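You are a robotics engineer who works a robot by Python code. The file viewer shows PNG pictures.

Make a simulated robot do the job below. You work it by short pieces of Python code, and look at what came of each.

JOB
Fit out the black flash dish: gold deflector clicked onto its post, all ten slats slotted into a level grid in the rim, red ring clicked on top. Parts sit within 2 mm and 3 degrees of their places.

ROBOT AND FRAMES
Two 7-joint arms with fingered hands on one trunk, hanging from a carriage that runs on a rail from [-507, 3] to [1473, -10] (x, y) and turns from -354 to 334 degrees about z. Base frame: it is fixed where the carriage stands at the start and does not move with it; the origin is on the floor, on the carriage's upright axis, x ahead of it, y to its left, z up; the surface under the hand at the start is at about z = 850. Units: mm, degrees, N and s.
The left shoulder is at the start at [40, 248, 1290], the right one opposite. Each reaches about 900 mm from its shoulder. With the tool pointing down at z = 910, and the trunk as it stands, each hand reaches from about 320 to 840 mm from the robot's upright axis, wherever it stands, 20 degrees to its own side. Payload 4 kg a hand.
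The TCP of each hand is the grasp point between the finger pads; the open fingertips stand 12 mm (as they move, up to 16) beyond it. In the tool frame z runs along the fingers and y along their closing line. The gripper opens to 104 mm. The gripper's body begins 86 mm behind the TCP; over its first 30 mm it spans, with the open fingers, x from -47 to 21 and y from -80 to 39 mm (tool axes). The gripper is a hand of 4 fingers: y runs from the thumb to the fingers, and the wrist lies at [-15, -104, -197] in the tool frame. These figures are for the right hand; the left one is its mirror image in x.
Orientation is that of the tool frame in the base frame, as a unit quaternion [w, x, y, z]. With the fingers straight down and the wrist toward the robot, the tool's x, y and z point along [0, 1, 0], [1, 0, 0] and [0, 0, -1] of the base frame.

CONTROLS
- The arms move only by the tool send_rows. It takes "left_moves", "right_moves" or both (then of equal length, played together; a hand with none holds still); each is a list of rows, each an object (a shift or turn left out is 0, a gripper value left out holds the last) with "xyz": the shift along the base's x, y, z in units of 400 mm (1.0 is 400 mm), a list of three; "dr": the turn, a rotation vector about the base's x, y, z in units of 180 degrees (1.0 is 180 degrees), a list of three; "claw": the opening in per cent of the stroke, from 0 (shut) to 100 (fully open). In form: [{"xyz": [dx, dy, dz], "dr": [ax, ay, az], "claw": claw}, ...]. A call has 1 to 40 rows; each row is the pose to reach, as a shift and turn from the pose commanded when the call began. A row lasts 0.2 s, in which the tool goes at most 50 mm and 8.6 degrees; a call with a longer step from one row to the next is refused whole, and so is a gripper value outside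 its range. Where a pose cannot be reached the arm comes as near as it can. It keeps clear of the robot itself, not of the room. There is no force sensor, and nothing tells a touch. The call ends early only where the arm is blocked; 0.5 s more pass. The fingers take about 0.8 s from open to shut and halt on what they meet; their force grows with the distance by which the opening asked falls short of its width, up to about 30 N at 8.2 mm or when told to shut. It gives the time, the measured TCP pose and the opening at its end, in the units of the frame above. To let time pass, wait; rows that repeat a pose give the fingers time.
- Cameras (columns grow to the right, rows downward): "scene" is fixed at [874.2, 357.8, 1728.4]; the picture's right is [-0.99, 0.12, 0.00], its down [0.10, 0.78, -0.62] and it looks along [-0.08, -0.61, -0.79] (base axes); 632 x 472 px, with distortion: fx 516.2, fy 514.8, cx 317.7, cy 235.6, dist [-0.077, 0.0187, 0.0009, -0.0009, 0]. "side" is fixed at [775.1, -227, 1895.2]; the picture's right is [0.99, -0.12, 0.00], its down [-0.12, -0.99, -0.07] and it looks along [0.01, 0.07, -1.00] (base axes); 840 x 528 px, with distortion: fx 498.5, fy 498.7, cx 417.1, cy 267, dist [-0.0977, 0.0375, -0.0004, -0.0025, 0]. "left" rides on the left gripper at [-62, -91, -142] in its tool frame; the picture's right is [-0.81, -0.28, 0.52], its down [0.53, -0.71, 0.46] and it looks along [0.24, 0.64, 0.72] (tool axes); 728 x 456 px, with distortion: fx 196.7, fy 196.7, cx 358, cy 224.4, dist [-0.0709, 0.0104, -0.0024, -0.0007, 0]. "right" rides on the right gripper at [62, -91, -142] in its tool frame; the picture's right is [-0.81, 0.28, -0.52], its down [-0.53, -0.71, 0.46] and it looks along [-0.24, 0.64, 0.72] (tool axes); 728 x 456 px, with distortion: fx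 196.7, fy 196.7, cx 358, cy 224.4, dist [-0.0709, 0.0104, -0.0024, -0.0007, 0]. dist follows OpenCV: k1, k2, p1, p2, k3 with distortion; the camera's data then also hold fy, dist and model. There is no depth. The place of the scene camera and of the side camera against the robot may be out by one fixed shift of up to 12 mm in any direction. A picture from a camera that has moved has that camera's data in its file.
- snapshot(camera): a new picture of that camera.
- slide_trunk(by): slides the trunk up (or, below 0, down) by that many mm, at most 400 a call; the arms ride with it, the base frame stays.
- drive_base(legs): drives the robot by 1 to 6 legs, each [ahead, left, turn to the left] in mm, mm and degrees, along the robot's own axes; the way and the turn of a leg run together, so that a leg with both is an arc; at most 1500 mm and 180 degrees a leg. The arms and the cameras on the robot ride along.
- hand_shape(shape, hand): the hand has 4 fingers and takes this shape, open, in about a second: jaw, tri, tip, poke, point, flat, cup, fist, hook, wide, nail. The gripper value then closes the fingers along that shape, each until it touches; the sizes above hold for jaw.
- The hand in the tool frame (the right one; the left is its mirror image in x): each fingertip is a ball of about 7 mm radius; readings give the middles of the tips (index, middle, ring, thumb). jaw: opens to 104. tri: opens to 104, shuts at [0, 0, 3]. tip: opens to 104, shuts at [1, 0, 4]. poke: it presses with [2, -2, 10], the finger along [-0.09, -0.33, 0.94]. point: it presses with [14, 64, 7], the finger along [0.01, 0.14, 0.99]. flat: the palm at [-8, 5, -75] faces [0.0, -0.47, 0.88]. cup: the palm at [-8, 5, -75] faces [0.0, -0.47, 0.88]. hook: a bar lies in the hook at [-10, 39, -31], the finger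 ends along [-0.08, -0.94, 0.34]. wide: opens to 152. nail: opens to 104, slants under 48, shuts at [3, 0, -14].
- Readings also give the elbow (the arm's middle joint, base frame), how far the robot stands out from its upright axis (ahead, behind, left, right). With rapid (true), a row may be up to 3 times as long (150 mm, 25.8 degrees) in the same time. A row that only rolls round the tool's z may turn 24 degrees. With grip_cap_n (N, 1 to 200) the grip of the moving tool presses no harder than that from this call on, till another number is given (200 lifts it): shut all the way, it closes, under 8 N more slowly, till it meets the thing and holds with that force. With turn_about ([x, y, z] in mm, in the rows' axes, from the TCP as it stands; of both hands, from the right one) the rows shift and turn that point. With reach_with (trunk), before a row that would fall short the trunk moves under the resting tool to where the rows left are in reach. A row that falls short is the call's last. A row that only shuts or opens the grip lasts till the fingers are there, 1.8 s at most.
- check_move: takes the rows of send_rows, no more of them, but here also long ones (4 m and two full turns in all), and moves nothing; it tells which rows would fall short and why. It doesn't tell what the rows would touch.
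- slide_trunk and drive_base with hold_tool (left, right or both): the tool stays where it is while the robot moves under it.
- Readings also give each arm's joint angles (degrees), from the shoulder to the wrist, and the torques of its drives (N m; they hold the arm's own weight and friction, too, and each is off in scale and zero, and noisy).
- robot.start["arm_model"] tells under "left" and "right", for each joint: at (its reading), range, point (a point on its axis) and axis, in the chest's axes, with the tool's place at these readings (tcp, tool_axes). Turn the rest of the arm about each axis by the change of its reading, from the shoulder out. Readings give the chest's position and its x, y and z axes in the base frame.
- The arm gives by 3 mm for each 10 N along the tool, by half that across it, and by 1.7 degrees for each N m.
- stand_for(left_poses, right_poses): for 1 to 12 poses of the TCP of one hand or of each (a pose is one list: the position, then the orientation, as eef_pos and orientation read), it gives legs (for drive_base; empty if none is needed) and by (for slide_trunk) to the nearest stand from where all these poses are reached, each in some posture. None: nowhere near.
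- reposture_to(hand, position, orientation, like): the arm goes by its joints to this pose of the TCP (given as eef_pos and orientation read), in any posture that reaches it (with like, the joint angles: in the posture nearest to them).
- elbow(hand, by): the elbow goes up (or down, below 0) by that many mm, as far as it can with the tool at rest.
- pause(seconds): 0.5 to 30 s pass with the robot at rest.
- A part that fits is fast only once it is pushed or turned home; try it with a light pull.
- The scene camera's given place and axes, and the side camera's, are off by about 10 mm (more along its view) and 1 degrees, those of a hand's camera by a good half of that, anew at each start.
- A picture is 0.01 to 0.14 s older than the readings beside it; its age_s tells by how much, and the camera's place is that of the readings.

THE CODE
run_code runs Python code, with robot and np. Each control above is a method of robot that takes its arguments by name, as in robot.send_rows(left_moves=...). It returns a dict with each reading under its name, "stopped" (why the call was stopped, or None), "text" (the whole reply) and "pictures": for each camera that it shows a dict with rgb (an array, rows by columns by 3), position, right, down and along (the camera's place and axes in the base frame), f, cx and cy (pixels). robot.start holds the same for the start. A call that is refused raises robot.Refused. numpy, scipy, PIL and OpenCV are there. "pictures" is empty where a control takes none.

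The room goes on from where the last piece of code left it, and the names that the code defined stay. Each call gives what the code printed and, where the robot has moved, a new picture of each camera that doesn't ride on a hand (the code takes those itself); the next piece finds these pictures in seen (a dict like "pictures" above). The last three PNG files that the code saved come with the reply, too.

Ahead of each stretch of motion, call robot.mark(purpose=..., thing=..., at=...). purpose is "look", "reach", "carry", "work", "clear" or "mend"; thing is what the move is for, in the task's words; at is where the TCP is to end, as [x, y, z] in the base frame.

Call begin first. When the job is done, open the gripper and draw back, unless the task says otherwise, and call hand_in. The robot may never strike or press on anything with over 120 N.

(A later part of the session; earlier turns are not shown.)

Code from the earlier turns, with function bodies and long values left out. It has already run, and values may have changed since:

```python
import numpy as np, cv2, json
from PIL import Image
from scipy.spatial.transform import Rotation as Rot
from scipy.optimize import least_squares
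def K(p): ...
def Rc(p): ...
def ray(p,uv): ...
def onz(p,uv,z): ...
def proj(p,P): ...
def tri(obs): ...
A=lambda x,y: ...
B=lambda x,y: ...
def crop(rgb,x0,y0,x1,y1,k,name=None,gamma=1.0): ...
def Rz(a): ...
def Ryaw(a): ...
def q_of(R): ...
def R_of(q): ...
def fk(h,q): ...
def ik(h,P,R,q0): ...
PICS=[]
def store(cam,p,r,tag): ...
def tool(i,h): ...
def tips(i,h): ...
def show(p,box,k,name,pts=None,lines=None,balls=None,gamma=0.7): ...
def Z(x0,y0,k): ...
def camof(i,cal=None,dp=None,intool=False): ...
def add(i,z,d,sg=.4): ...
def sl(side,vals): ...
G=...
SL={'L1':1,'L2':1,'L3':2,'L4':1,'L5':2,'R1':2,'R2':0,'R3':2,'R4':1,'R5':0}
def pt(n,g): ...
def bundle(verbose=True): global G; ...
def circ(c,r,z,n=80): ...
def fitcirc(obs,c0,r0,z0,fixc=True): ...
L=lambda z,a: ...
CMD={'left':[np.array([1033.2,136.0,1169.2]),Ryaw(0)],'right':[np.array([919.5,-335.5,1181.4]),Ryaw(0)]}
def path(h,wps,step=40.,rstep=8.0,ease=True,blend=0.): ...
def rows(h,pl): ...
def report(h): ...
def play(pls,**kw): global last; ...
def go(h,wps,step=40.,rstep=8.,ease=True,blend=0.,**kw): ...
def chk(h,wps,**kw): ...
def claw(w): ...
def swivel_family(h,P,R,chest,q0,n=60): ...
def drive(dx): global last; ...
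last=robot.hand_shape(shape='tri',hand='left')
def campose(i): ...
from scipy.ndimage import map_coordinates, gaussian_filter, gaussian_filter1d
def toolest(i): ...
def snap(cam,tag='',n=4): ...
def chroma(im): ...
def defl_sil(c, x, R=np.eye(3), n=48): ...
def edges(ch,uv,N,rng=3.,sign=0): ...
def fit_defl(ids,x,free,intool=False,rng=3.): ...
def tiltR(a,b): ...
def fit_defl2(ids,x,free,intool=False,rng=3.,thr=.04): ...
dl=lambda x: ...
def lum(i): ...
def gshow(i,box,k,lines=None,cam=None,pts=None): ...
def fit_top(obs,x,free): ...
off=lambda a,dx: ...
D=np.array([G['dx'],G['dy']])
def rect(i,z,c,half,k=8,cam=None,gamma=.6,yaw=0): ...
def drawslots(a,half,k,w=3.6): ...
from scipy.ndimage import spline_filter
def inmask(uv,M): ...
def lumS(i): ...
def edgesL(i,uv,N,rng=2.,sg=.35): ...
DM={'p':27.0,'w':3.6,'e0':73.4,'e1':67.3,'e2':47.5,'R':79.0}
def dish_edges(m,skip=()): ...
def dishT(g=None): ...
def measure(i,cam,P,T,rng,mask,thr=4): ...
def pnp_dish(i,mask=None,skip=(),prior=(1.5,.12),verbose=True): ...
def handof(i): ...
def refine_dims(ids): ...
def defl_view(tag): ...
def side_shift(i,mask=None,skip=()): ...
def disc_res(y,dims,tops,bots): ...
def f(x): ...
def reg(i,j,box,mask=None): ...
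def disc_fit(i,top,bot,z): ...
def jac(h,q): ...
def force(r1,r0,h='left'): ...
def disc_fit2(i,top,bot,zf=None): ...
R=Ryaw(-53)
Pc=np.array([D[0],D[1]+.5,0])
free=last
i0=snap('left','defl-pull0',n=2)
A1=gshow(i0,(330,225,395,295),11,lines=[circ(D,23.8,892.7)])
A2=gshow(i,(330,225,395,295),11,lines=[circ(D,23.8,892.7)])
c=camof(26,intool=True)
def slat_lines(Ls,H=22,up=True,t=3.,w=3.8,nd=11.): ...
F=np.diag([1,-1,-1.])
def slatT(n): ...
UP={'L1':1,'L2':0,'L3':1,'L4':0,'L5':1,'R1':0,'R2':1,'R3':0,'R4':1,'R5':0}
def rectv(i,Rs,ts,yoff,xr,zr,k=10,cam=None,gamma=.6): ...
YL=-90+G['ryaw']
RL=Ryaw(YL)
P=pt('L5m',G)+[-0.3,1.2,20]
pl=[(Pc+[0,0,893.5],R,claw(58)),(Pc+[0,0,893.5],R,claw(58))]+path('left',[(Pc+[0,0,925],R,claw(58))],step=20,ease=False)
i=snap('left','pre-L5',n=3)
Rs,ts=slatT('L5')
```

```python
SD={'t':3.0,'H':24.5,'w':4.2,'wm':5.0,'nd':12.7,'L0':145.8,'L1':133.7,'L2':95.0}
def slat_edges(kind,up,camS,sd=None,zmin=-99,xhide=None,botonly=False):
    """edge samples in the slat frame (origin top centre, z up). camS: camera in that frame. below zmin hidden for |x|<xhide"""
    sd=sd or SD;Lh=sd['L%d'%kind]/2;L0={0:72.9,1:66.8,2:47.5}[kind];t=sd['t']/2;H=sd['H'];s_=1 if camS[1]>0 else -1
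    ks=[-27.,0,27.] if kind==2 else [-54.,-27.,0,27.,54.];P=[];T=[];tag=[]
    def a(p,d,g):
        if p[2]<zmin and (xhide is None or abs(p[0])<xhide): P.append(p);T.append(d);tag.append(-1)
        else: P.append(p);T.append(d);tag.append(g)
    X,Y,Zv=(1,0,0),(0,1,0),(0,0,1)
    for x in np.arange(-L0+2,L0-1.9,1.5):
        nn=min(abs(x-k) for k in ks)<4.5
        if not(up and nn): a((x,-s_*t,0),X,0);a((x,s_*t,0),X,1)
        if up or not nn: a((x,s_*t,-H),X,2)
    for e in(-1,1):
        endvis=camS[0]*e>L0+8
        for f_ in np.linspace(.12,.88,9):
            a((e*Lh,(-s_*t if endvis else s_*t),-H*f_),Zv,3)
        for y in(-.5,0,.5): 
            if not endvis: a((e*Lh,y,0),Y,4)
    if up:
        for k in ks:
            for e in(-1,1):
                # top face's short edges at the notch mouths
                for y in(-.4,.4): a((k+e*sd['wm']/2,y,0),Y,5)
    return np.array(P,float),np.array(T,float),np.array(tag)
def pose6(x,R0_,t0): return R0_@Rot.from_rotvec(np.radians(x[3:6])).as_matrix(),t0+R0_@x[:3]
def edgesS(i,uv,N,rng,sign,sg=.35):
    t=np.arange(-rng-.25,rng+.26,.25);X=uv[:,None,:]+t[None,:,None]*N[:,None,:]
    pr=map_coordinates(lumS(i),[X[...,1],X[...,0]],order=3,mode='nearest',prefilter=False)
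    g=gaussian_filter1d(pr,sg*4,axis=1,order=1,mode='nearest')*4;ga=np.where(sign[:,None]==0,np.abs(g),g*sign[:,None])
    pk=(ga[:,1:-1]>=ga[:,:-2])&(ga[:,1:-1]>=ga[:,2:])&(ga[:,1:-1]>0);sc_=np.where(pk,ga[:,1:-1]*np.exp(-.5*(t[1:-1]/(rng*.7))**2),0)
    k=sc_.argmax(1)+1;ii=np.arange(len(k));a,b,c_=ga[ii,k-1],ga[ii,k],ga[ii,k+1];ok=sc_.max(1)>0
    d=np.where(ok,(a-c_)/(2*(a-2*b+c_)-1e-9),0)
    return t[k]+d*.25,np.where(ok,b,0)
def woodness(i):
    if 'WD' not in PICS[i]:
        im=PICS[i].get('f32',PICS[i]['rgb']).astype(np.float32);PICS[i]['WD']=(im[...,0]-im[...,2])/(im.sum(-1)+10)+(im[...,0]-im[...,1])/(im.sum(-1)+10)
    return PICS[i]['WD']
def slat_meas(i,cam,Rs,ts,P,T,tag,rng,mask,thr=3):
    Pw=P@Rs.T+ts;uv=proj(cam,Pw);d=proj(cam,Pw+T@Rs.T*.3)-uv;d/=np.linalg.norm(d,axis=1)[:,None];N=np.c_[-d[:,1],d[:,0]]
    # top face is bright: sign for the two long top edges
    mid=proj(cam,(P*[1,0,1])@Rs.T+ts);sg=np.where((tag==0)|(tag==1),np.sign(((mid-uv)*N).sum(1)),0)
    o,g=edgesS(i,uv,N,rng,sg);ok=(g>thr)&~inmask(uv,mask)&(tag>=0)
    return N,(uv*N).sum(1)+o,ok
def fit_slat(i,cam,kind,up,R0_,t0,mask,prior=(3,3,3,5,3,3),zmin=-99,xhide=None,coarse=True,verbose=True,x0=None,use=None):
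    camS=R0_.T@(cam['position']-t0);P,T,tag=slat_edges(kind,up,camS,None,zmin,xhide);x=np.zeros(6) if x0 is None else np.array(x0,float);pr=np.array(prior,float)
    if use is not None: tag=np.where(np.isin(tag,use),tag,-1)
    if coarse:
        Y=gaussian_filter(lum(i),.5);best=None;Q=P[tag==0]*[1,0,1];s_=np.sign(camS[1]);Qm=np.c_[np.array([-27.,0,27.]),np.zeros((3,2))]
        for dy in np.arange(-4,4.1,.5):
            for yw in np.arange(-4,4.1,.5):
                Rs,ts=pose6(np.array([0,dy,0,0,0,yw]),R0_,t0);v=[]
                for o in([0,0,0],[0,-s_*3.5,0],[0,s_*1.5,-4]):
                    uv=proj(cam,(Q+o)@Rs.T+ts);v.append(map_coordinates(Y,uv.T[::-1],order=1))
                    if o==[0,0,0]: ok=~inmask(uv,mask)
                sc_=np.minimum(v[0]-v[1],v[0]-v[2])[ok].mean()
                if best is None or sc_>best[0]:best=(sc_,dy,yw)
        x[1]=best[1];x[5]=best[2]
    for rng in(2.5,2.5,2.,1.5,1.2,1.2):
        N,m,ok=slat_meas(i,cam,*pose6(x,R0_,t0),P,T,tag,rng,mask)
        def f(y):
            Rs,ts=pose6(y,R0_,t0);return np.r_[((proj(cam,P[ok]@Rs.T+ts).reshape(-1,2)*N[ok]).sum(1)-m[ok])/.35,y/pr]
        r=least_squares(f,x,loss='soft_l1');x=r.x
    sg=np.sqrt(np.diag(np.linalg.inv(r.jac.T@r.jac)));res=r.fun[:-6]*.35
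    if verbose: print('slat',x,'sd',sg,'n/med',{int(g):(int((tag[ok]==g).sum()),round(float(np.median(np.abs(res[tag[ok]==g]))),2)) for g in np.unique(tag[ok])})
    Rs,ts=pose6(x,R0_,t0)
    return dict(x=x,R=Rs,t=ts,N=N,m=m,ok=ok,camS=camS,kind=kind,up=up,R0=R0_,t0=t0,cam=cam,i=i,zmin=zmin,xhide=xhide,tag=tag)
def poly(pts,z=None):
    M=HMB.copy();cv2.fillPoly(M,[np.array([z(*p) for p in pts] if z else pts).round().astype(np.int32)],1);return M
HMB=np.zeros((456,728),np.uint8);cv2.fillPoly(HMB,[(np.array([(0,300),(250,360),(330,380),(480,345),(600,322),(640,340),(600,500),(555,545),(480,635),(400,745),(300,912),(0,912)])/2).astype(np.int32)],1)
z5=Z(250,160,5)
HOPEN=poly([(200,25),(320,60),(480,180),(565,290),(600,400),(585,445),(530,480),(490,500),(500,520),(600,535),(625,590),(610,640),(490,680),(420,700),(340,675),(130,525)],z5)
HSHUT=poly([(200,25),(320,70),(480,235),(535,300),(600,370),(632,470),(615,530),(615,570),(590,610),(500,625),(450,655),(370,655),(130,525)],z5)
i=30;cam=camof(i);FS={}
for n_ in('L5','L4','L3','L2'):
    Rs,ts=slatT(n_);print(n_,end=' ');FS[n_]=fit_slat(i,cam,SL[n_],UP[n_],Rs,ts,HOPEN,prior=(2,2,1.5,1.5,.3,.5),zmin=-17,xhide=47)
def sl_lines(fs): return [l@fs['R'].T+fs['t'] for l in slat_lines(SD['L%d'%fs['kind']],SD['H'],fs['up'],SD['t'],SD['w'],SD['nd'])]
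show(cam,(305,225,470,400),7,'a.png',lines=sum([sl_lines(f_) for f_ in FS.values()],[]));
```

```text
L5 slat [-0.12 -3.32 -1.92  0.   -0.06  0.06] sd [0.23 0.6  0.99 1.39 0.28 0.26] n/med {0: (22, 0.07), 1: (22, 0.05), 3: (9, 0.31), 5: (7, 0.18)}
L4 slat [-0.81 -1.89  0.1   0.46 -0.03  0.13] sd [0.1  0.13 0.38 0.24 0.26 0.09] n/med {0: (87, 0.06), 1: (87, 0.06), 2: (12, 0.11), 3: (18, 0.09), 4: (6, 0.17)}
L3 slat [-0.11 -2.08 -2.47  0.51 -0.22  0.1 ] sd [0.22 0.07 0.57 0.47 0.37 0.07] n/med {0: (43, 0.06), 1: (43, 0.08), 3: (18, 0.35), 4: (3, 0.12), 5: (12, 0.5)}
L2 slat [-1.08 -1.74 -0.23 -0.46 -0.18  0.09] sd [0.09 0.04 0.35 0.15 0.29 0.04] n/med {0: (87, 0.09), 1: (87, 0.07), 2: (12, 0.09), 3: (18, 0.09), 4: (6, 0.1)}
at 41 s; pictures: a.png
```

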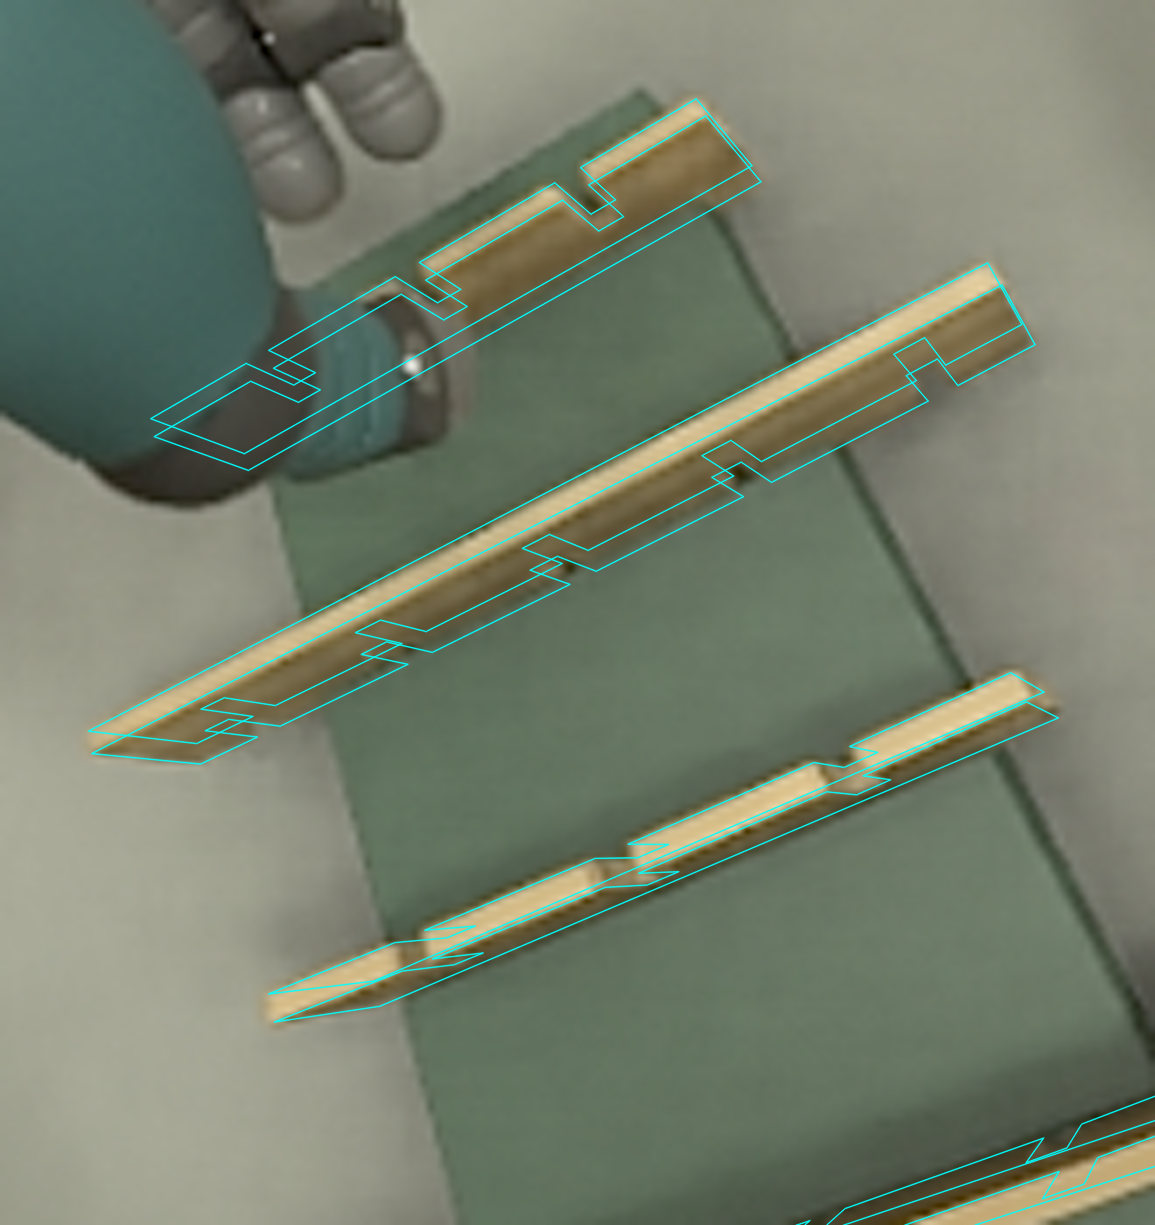

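```python
def refit_dims(groups,keys,verbose=True):
    fl=[(gi,f_) for gi,g in enumerate(groups) for f_ in g];nk=len(keys);ng=len(groups)
    def f(x):
        sd=dict(SD);sd.update(zip(keys,x[:nk]));out=[]
        for j,(gi,f_) in enumerate(fl):
            v=x[nk+ng+5*j:nk+ng+5*j+5];y=np.array([v[0],v[1],x[nk+gi],v[2],v[3],v[4]]);Rs,ts=pose6(y,f_['R0'],f_['t0'])
            P,T,tag=slat_edges(f_['kind'],f_['up'],f_['camS'],sd,-999,None);ok=f_['ok']
            out+=[((proj(f_['cam'],P[ok]@Rs.T+ts)*f_['N'][ok]).sum(1)-f_['m'][ok])/.35,v/[2,3,1.,.2,.5]]
        return np.concatenate(out+[x[nk:nk+ng]/.7])
    x0=np.r_[[SD[k] for k in keys],np.zeros(ng),np.concatenate([f_['x'][[0,1,3,4,5]] for _,f_ in fl])]
    r=least_squares(f,x0,loss='soft_l1');sg=np.sqrt(np.diag(np.linalg.pinv(r.jac.T@r.jac)))
    print({k:(round(v,2),round(s_,2)) for k,v,s_ in zip(keys,r.x.tolist(),sg.tolist())},'z',r.x[nk:nk+ng]);print(r.x[nk+ng:].reshape(-1,5))
    return dict(zip(keys,r.x[:nk].tolist())),r.x[nk:nk+ng],r.x[nk+ng:].reshape(-1,5)
NOM=np.zeros((456,728),np.uint8)
F10={n_:fit_slat(10,camof(10),SL[n_],UP[n_],*slatT(n_),NOM,prior=(2,2,1.5,1.5,.3,.5),zmin=-17,xhide=47) for n_ in('L5','L4','L3')}
F13={n_:fit_slat(13,camof(13),SL[n_],UP[n_],*slatT(n_),NOM,prior=(2,2,1.5,1.5,.3,.5),zmin=-17,xhide=47) for n_ in('R5','R4','R3','R2')}
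d,zz,v=refit_dims([list(FS.values()),list(F10.values()),list(F13.values())],['t','H','wm','L0','L1','L2'])
```

```text
slat [-0.27  0.09  0.22 -0.73 -0.11  0.05] sd [0.32 0.27 0.56 0.63 0.28 0.15] n/med {0: (43, 0.04), 1: (43, 0.04), 3: (18, 0.12), 4: (3, 0.07), 5: (12, 0.44)}
slat [-0.11 -0.21  0.7  -0.82 -0.    0.15] sd [1.08 0.73 1.04 0.4  0.27 0.2 ] n/med {0: (70, 0.06), 1: (73, 0.04), 2: (7, 0.03), 3: (9, 0.12), 4: (3, 0.14)}
slat [-0.62 -0.44  0.87 -0.71 -0.2  -0.  ] sd [0.98 1.03 1.13 0.85 0.31 0.31] n/med {0: (18, 0.07), 1: (21, 0.03), 3: (9, 0.08), 4: (3, 0.08), 5: (4, 0.35)}
slat [-0.33  0.19  0.35  1.45 -0.14  0.1 ] sd [0.4  0.51 0.7  0.33 0.25 0.19] n/med {0: (88, 0.07), 1: (95, 0.07), 2: (20, 0.1), 3: (18, 0.21), 4: (3, 0.12)}
slat [-3.53 -2.09 -4.28  1.97  0.02 -0.12] sd [0.43 0.39 0.7  0.31 0.22 0.13] n/med {0: (57, 0.12), 1: (57, 0.06), 2: (24, 0.27), 3: (18, 0.36), 4: (3, 0.55), 5: (20, 0.34)}
slat [-2.18 -1.28 -4.3   3.98 -0.22  0.03] sd [0.84 0.47 1.23 0.91 0.38 0.17] n/med {0: (61, 0.1), 1: (61, 0.08), 3: (18, 0.54), 4: (3, 0.61)}
slat [-0.46  0.34 -0.91  0.72 -0.55  0.14] sd [0.48 0.17 0.79 0.19 0.35 0.08] n/med {0: (55, 0.06), 1: (61, 0.06), 2: (31, 0.29), 3: (15, 0.19), 5: (20, 0.63)}
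{'t': (2.99, 0.02), 'H': (24.63, 0.3), 'wm': (4.25, 0.1), 'L0': (147.48, 0.45), 'L1': (133.74, 0.33), 'L2': (94.01, 0.25)} z [-0.29  1.63 -2.75]
[[-0.73 -2.36 -0.01 -0.01  0.04]
 [-0.8  -2.02  0.46 -0.16  0.18]
 [-0.93 -1.83  0.52  0.02  0.06]
 [-1.05 -1.74 -0.45 -0.14  0.09]
 [-1.23 -0.59 -0.72 -0.1   0.03]
 [-1.   -0.86 -0.48  0.    0.15]
 [-0.96 -1.13 -0.91 -0.2  -0.05]
 [-2.35 -2.06  1.75  0.01 -0.02]
 [-2.68 -1.24  1.63 -0.31  0.09]
 [-1.14 -0.69  3.73 -0.04 -0.05]
 [-1.87 -0.04  0.67 -0.03  0.07]]
at 41 s; pictures: none, as the robot has not moved
```

```python
SD.update(L2=94.0,wm=4.25,w=4.0,L0=146.0)
P=CMD['left'][0]+[-10.7,-1.9,-19.3]
robot.mark(purpose='reach',thing='short slat, notches up',at=[float(v) for v in P])
play({'left':path('left',[(P+[0,0,9],None,claw(14)),(P,None,claw(14))],step=12,ease=False)+[(P,RL,0)]},grip_cap_n=10)
F=np.diag([1,-1,-1.])
def held(i,n_,xo,prior=(3,3,2,6,3,4),x0=None,**kw):
    cam=camof(i,intool=True);fs=fit_slat(i,cam,SL[n_],UP[n_],F,np.array([xo,-0.5,-1.]),HSHUT,prior=prior,x0=x0,**kw)
    print('   in tool: top centre',fs['t'],'rot(slat axes)',fs['x'][3:]);return fs
i=snap('left','grip-L5',n=3);fs=held(i,'L5',13.5,zmin=-17,xhide=47)
show(fs['cam'],(285,205,435,320),9,'a.png',lines=sl_lines(fs));
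```

```text
left t 43.2 stop None cmd [1124.19 -179.17  880.71] err [ 0.51 -2.13 -0.01] rot [ 0.    0.   -0.35] w 0.2
   tips [[-8.2, 6.5, 3.6], [8.6, 7.6, 3.5], [25.2, -7.3, -62.0], [-0.3, -6.7, 3.0]] q [60.6, 2.2, -83.4, 66.4, 81.1, -50.7, -34.6] tq [17.73, -4.48, 7.17, 3.62, 0.33, 0.62, 0.18] elb [963.6, 225.7, 1134.7]
slat [ 0.92 -3.55 -1.39 -4.31 -0.77 -2.63] sd [0.6  1.16 2.37 4.77 1.86 1.09] n/med {0: (8, 0.12), 1: (8, 0.21), 3: (14, 0.12)}
   in tool: top centre [14.42  3.05  0.39] rot(slat axes) [-4.31 -0.77 -2.63]
at 43 s; pictures: scene, side, a.png
```

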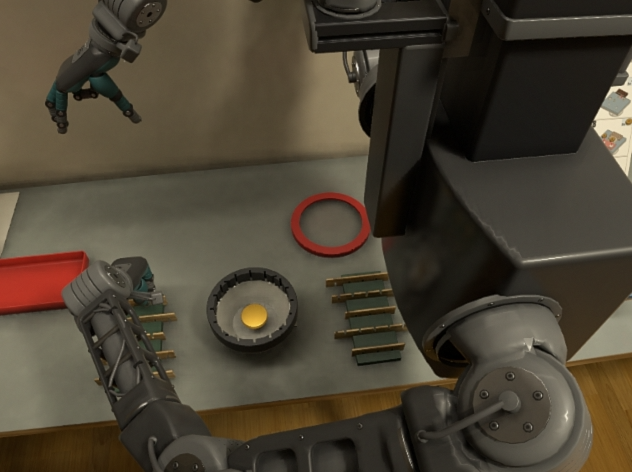

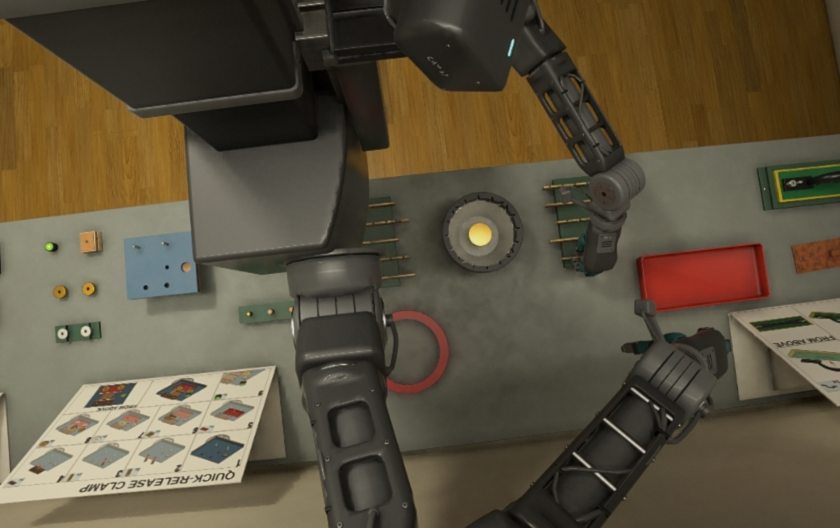

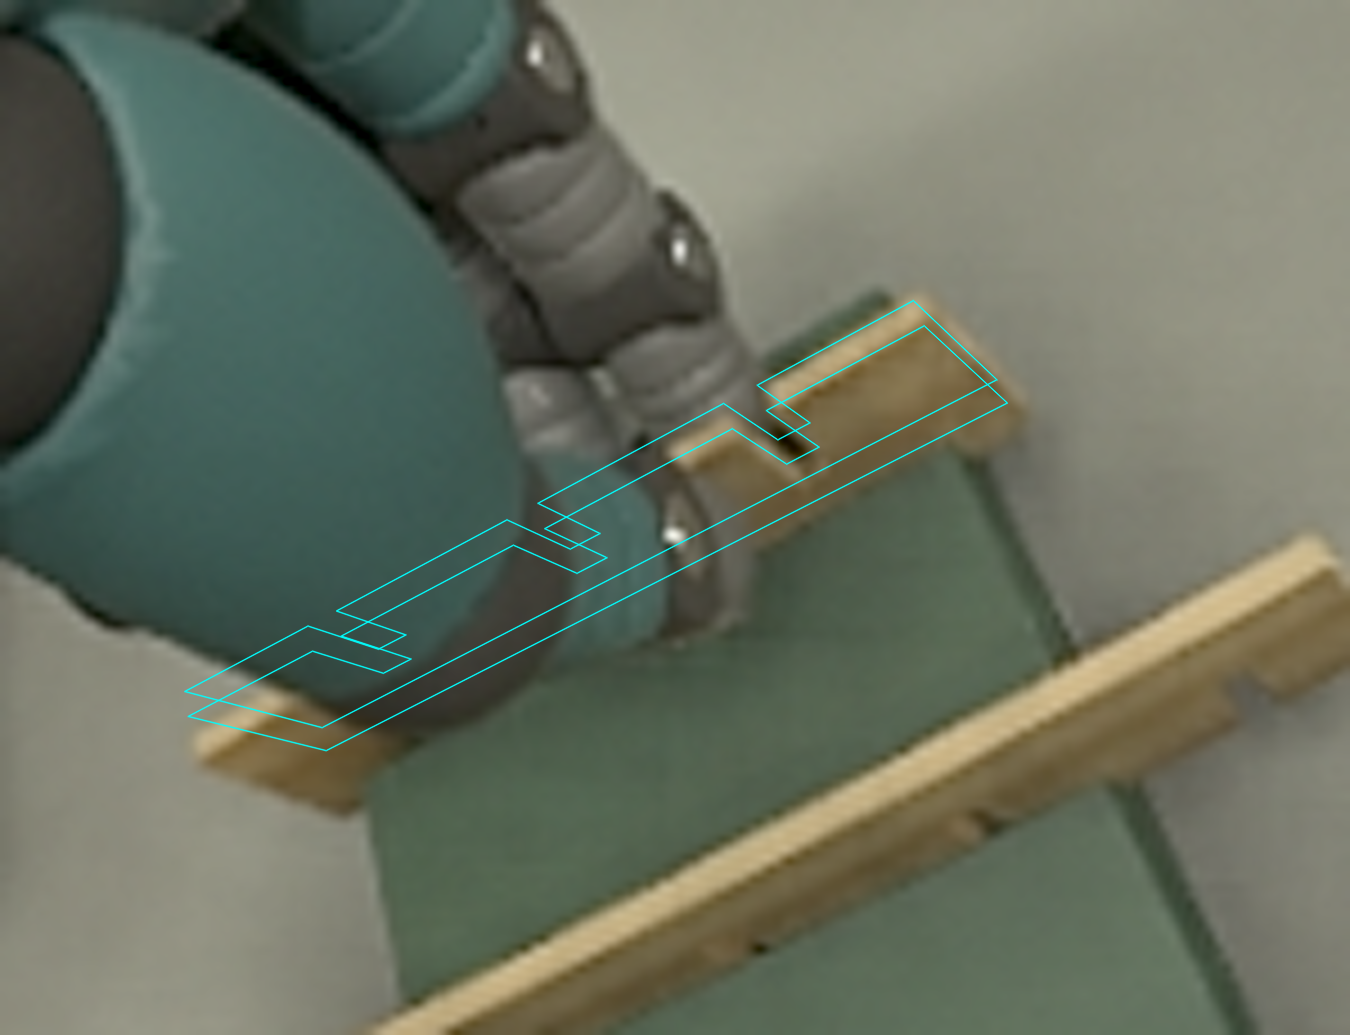

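```python
z9=Z(285,205,9)
HSHUT=poly([(-200,-400),(200,-350),(525,-10),(600,90),(690,190),(735,290),(778,370),(745,415),(705,440),(712,470),(775,540),(770,615),(685,665),(555,700),(455,755),(378,750),(255,695),(125,650),(-10,575),(-100,520)],z9)
fs=held(i,'L5',13.5,zmin=-17,xhide=47,coarse=False,prior=(3,3,2,2,.5,1))
show(fs['cam'],(285,205,435,320),7,'b.png',lines=sl_lines(fs));
fL4=fit_slat(i,camof(i,intool=True),1,0,F,fs['t']+[0,-37.9,0],HSHUT,prior=(3,3,2,2,.5,1),zmin=-17,xhide=47);print(fL4['t'])
def slot(ax,k):
    Rd,td=dishT();Rs=Rd@(np.eye(3) if ax=='x' else Rz(90));return Rs,td+Rd@([0,k*DM['p'],0] if ax=='x' else [k*DM['p'],0,0])
def hand_for(Rs,ts,fs): # hand pose that puts the held slat (top centre) at Rs,ts
    Rh=Rs@fs['R'].T;return ts-Rh@fs['t'],Rh
Rs,ts=slot('x',-2)
Ph,Rh=hand_for(Rs,ts+[0,0,SD['H']+6],dict(R=F,t=fs['t']));OFF=np.array([0,-.3,-.5]);print(Ph)
robot.mark(purpose='carry',thing='short slat, notches up',at=[float(v) for v in Ph-[0,0,18]])
pl=path('left',[(P+[0,0,14],None,None)],step=7,ease=False);c0=CMD['left'];CMD['left']=[pl[-1][0],pl[-1][1]]
pl+=path('left',[(P+[-20,2,60],None,None),(Ph+[90,-4,14],Rh,None),(Ph-OFF,Rh,None)],step=35,blend=.8);CMD['left']=c0
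play({'left':pl})
i=snap('left','over-L5',n=4);fs=held(i,'L5',13.5)
show(fs['cam'],(285,205,435,320),9,'a.png',lines=sl_lines(fs));
```

```text
slat [ 0.19 -0.29 -0.52  3.91 -0.29  0.87] sd [0.2  0.39 0.59 1.1  0.51 0.37] n/med {0: (15, 0.09), 1: (17, 0.06), 3: (18, 0.12), 4: (3, 0.22), 5: (2, 0.43)}
   in tool: top centre [13.69 -0.21 -0.48] rot(slat axes) [ 3.91 -0.29  0.87]
slat [-1.09  1.37 -0.02  0.55 -0.04  0.26] sd [0.1  0.19 0.5  0.23 0.36 0.14] n/med {0: (87, 0.05), 1: (87, 0.04), 2: (12, 0.06), 3: (18, 0.18), 4: (6, 0.29)}
[ 12.6  -39.48  -0.46]
[ 907.58 -165.03  960.63]
left t 46.1 stop None cmd [ 907.58 -164.73  961.13] err [-1.48 -0.67 -0.33] rot [ 0.   0.  -0.2] w 0.0
   tips [[-8.2, 6.5, 3.6], [8.6, 7.6, 3.5], [25.0, -4.9, -64.7], [0.4, -6.9, 2.2]] q [62.0, 13.3, -90.5, 115.8, 54.8, -59.2, 12.6] tq [13.59, -3.47, 8.05, 3.37, 0.03, 0.84, 0.13] elb [965.2, 288.0, 1136.6]
slat [-2.05  2.46  0.01  2.28 -3.47  0.35] sd [0.2  0.4  0.61 0.4  0.53 0.33] n/med {0: (16, 0.33), 1: (8, 0.61), 2: (40, 0.41), 3: (18, 0.18), 4: (3, 0.19), 5: (4, 0.65)}
   in tool: top centre [11.45 -2.96 -1.01] rot(slat axes) [ 2.28 -3.47  0.35]
at 46 s; pictures: scene, side, b.png, a.png
```

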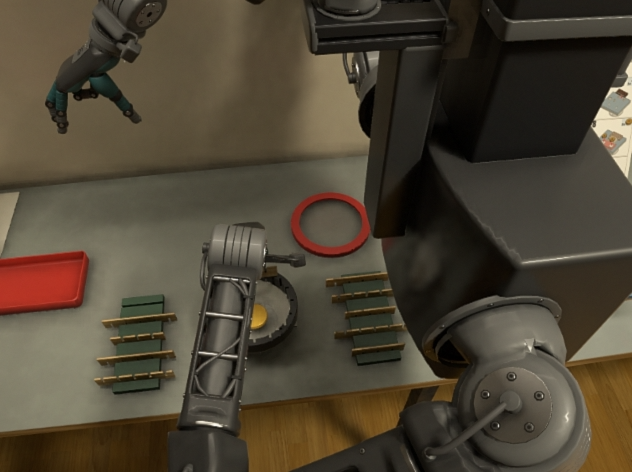

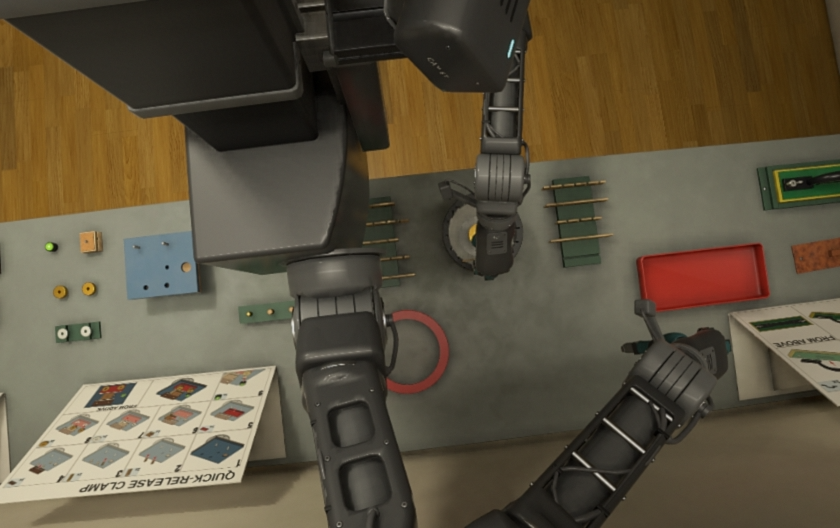

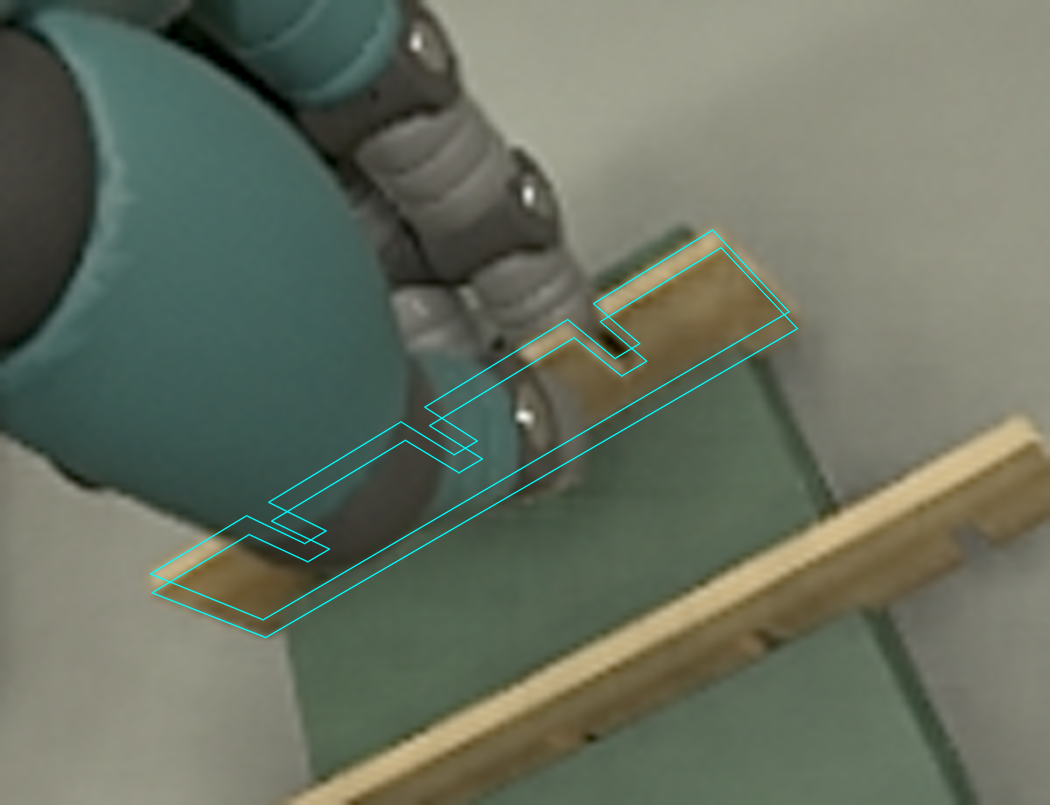

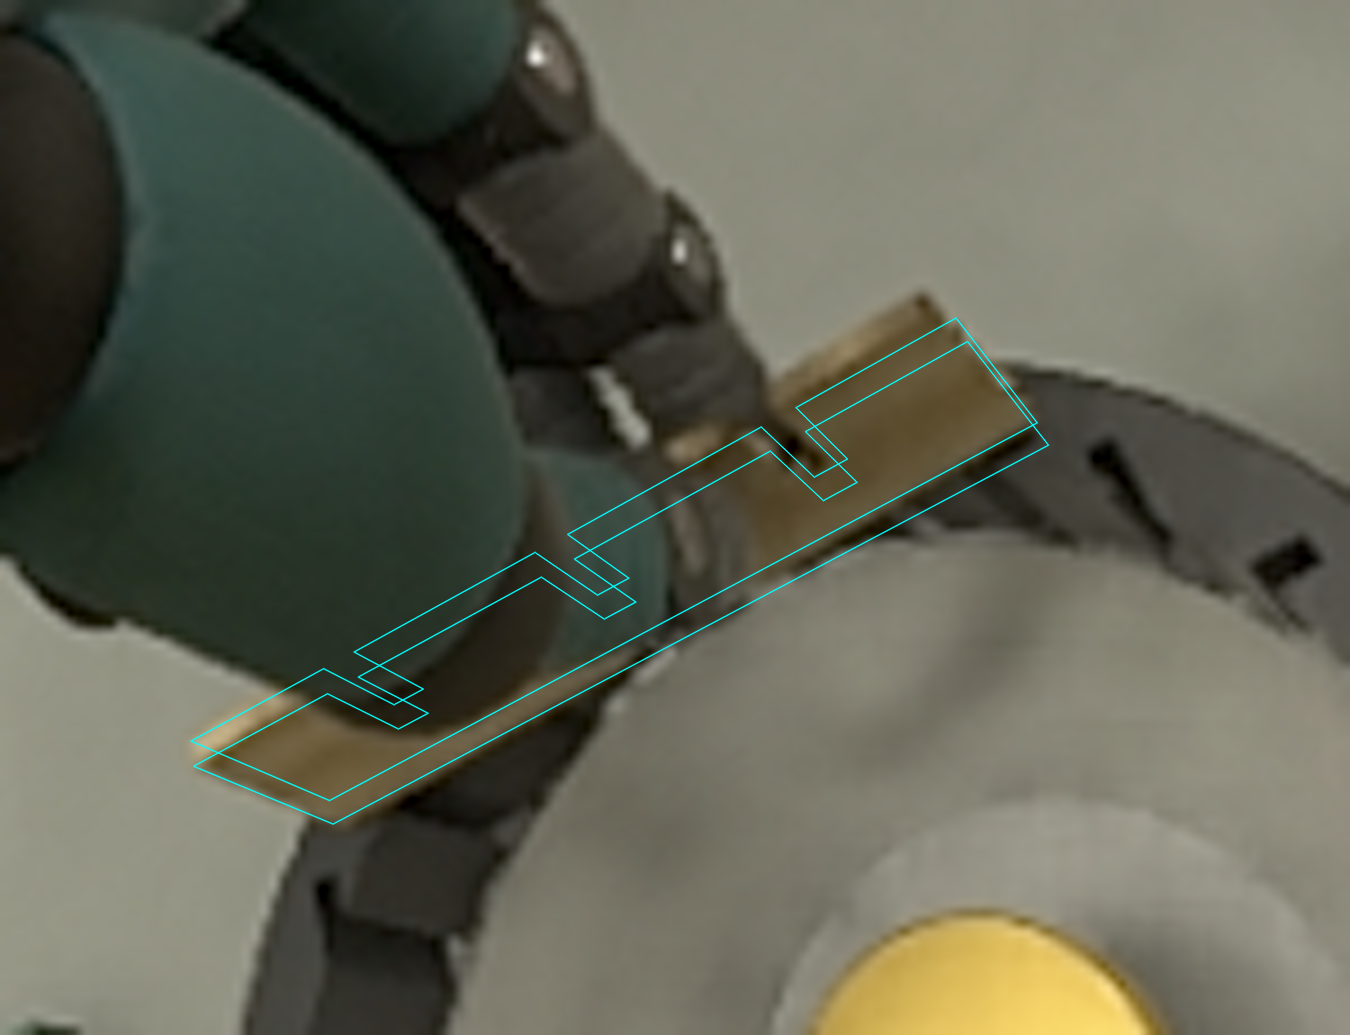

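```python
def chS(i):
    if 'CS' not in PICS[i]:
        im=PICS[i].get('f32',PICS[i]['rgb']).astype(np.float32);PICS[i]['CS']=spline_filter(gaussian_filter(im[...,0]-.5*im[...,2]-.5*im[...,1],.4),3)
    return PICS[i]['CS']
def edges_any(S,uv,N,rng,sign,sg=.35):
    t=np.arange(-rng-.25,rng+.26,.25);X=uv[:,None,:]+t[None,:,None]*N[:,None,:]
    pr=map_coordinates(S,[X[...,1],X[...,0]],order=3,mode='nearest',prefilter=False)
    g=gaussian_filter1d(pr,sg*4,axis=1,order=1,mode='nearest')*4;ga=np.where(sign[:,None]==0,np.abs(g),g*sign[:,None])
    pk=(ga[:,1:-1]>=ga[:,:-2])&(ga[:,1:-1]>=ga[:,2:])&(ga[:,1:-1]>0);sc_=np.where(pk,ga[:,1:-1]*np.exp(-.5*(t[1:-1]/(rng*.7))**2),0)
    k=sc_.argmax(1)+1;ii=np.arange(len(k));a,b,c_=ga[ii,k-1],ga[ii,k],ga[ii,k+1];ok=sc_.max(1)>0
    d=np.where(ok,(a-c_)/(2*(a-2*b+c_)-1e-9),0)
    return t[k]+d*.25,np.where(ok,b,0)
def slat_meas(i,cam,Rs,ts,P,T,tag,rng,mask,thr=2.5,chroma_=False):
    Pw=P@Rs.T+ts;uv=proj(cam,Pw);d=proj(cam,Pw+T@Rs.T*.3)-uv;d/=np.linalg.norm(d,axis=1)[:,None];N=np.c_[-d[:,1],d[:,0]]
    if chroma_:
        inner=P*[1,0,0]+[0,0,-12];inner[tag==3,0]*=.8;inner[tag==3,2]=P[tag==3,2]
        sg=np.sign(((proj(cam,inner@Rs.T+ts)-uv)*N).sum(1));o,g=edges_any(chS(i),uv,N,rng,sg,.5);ok=(g>2.5)&np.isin(tag,[0,2,3])
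    else:
        mid=proj(cam,(P*[1,0,1])@Rs.T+ts);sg=np.where(tag==1,np.sign(((mid-uv)*N).sum(1)),0)
        o,g=edges_any(lumS(i),uv,N,rng,sg);ok=(g>thr)&(tag>=0)
    return N,(uv*N).sum(1)+o,ok&~inmask(uv,mask)
def fit_slat(i,cam,kind,up,R0_,t0,mask,prior=(3,3,3,5,3,3),zmin=-99,xhide=None,coarse=True,verbose=True,x0=None,use=None):
    camS=R0_.T@(cam['position']-t0);P,T,tag=slat_edges(kind,up,camS,None,zmin,xhide);x=np.zeros(6) if x0 is None else np.array(x0,float);pr=np.array(prior,float)
    if use is not None: tag=np.where(np.isin(tag,use),tag,-1)
    for rng,ch in ([(5,1),(4,1),(3,1)] if coarse else [(2.2,0)])+[(1.6,0),(1.3,0),(1.1,0),(1.1,0)]:
        N,m,ok=slat_meas(i,cam,*pose6(x,R0_,t0),P,T,tag,rng,mask,chroma_=ch)
        def f(y):
            Rs,ts=pose6(y,R0_,t0);return np.r_[((proj(cam,P[ok]@Rs.T+ts).reshape(-1,2)*N[ok]).sum(1)-m[ok])/(1.5 if ch else .35),y/(np.minimum(pr,[9,9,.7,3,1,9]) if ch else pr)]
        r=least_squares(f,x,loss='soft_l1');x=r.x
    sg=np.sqrt(np.diag(np.linalg.inv(r.jac.T@r.jac)));res=r.fun[:-6]*.35
    if verbose: print('slat',x,'sd',sg,'n/med',{int(g):(int((tag[ok]==g).sum()),round(float(np.median(np.abs(res[tag[ok]==g]))),2)) for g in np.unique(tag[ok])})
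    Rs,ts=pose6(x,R0_,t0)
    return dict(x=x,R=Rs,t=ts,N=N,m=m,ok=ok,camS=camS,kind=kind,up=up,R0=R0_,t0=t0,cam=cam,i=i,zmin=zmin,xhide=xhide,tag=tag)
def held(i,n_,xo,prior=(3,3,1,6,1.5,4),x0=None,z0=-.5,**kw):
    cam=camof(i,intool=True);fs=fit_slat(i,cam,SL[n_],UP[n_],F,np.array([xo,-0.3,z0]),HSHUT,prior=prior,x0=x0,**kw)
    print('   in tool: top centre',fs['t'],'rot(slat axes)',fs['x'][3:]);return fs
def slatmask(fs,base=None):
    M=(HSHUT if base is None else base).copy();pts=proj(fs['cam'],np.vstack(sl_lines(fs)));m=np.zeros_like(M)
    cv2.fillConvexPoly(m,cv2.convexHull(pts.round().astype(np.int32)),1);return M|cv2.dilate(m,np.ones((5,5),np.uint8))
def rel(i,fs,ax,k,pr=True):
    Ph,Rh=handof(i);Rs,ts=slot(ax,k);Rr=Rs.T@Rh@fs['R'];tr=Rs.T@(Ph+Rh@fs['t']-ts);Lh=SD['L%d'%fs['kind']]/2
    e=np.array([[-Lh,0,-SD['H']],[Lh,0,-SD['H']]])@Rr.T+tr
    if pr: print('   vs slot: bottom ends',(e-[[-Lh,0,0],[Lh,0,0]]).round(2).tolist(),'rot',np.degrees(Rot.from_matrix(Rr).as_rotvec()),'hand-cmd',Ph-CMD['left'][0])
    return Rr,tr
def slot_lines(ax,k):
    Rs,ts=slot(ax,k);e=DM['e%d'%abs(k)];w=DM['w']/2
    return [np.array([(s_*(e-7),-w,0),(s_*e,-w,0),(s_*e,w,0),(s_*(e-7),w,0)])@Rs.T+ts for s_ in(1,-1)]
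def view(i,fs,ax,k,name='a.png',box=(275,195,445,325),kz=8):
    Ph,Rh=handof(i);a=show(camof(i),box,kz,name,lines=[l@Rh.T+Ph for l in sl_lines(fs)[:]]+slot_lines(ax,k));return a
fs=held(i,'L5',13.5);pnp_dish(i,mask=slatmask(fs));rel(i,fs,'x',-2);view(i,fs,'x',-2);
```

```text
slat [-1.15  1.36  2.48  5.49  0.3   0.9 ] sd [0.21 0.45 0.67 0.33 0.47 0.32] n/med {0: (15, 0.11), 1: (17, 0.09), 2: (42, 0.08), 3: (18, 0.15), 4: (3, 0.2), 5: (2, 0.12)}
   in tool: top centre [12.35 -1.66 -2.98] rot(slat axes) [5.49 0.3  0.9 ]
pnp 32 dp [ 1.03  0.2   0.32  0.01 -0.35  0.01] n 264 med 0.17 hand [ 905.95 -165.4   960.06]
   vs slot: bottom ends [[-3.0, 2.78, 8.09], [-3.0, 3.95, 8.09]] rot [5.47 0.04 0.71] hand-cmd [-1.63 -0.67 -1.07]
at 46 s; pictures: a.png
```

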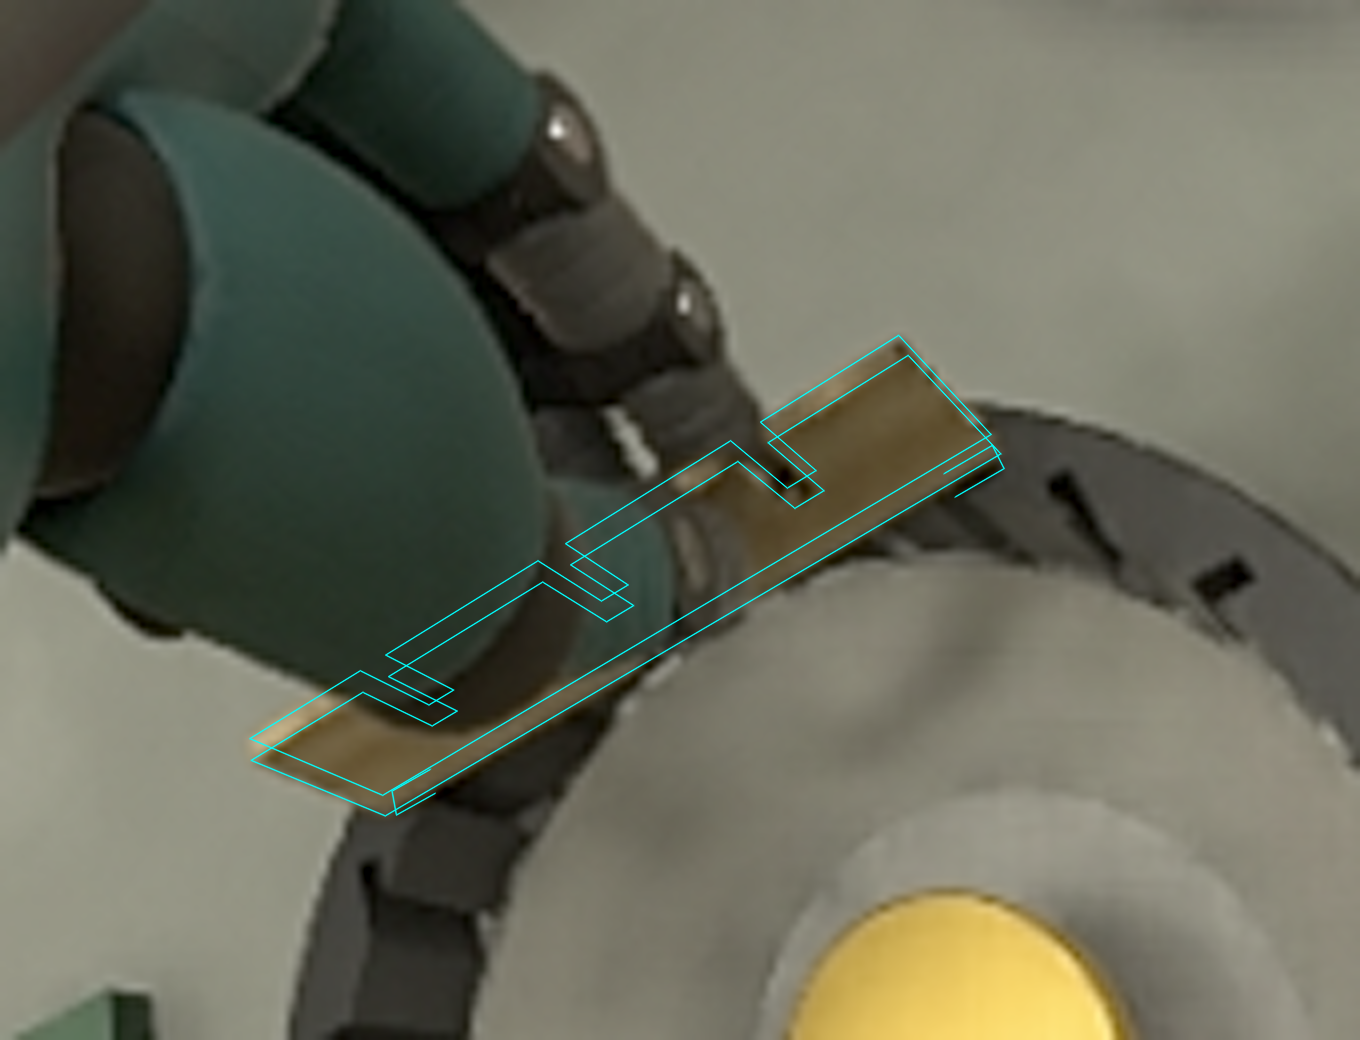

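```python
PRI=(3,3,.1,6,1.0,4)
fs=held(i,'L5',13.5,prior=PRI);Rr,tr=rel(i,fs,'x',-2)
def correct(i,fs,ax,k,h,bias=(0,0)):
    """commanded hand pose that puts the slat's bottom h above the rim, square in its slots"""
    Rs,ts=slot(ax,k);Pd,Rd_=hand_for(Rs,ts+Rs@[bias[0],bias[1],SD['H']+h],fs);Ph,Rh=handof(i)
    return CMD['left'][0]+Pd-Ph,Rd_@Rh.T@CMD['left'][1]
P,R=correct(i,fs,'x',-2,2.0);print(P-CMD['left'][0])
go('left',[(P,R,None)],step=4,rstep=3,ease=False)
i=snap('left','over2-L5',n=4);fs=held(i,'L5',13.5,prior=PRI,x0=fs['x'],coarse=False);pnp_dish(i,mask=slatmask(fs),skip=[('x',-2)]);rel(i,fs,'x',-2);view(i,fs,'x',-2);
crop(PICS[i]['rgb'],275,195,445,325,8,'b.png',.6);
```

```text
slat [-0.35 -0.24  0.03  6.2  -1.08  1.86] sd [0.15 0.1  0.1  0.26 0.29 0.19] n/med {0: (15, 0.12), 1: (18, 0.1), 2: (40, 0.1), 3: (18, 0.23), 4: (3, 0.01), 5: (2, 0.29)}
   in tool: top centre [13.15 -0.06 -0.53] rot(slat axes) [ 6.2  -1.08  1.86]
   vs slot: bottom ends [[-1.6, 0.76, 4.51], [-1.67, 3.38, 6.86]] rot [ 6.18 -1.35  1.67] hand-cmd [-1.63 -0.67 -1.07]
[ 2.17  0.9  -3.24]
left t 47.1 stop None cmd [ 909.75 -163.83  957.89] err [ 0.25 -0.67 -0.19] rot [-0.25 -0.1   0.1 ] w 0.0
   tips [[-8.2, 6.5, 3.6], [8.6, 7.6, 3.5], [25.0, -4.9, -64.7], [0.4, -6.9, 2.2]] q [59.4, 17.8, -89.9, 116.8, 55.7, -51.4, 7.6] tq [12.84, -3.3, 7.74, 3.67, 0.07, 0.81, 0.18] elb [953.7, 311.8, 1127.5]
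slat [-0.24 -0.22  0.02  6.28 -0.67  1.66] sd [0.14 0.1  0.1  0.26 0.28 0.19] n/med {0: (15, 0.1), 1: (18, 0.08), 2: (41, 0.07), 3: (18, 0.23), 4: (3, 0.03), 5: (2, 0.29)}
   in tool: top centre [13.26 -0.08 -0.52] rot(slat axes) [ 6.28 -0.67  1.66]
pnp 33 dp [ 0.83  0.75  0.45  0.07 -0.23 -0.06] n 250 med 0.18 hand [ 908.61 -163.47  957.17]
   vs slot: bottom ends [[0.4, 1.04, 2.7], [0.4, 1.15, 1.96]] rot [-0.08  0.45  0.06] hand-cmd [-1.15  0.36 -0.72]
at 47 s; pictures: scene, side, a.png, b.png
```

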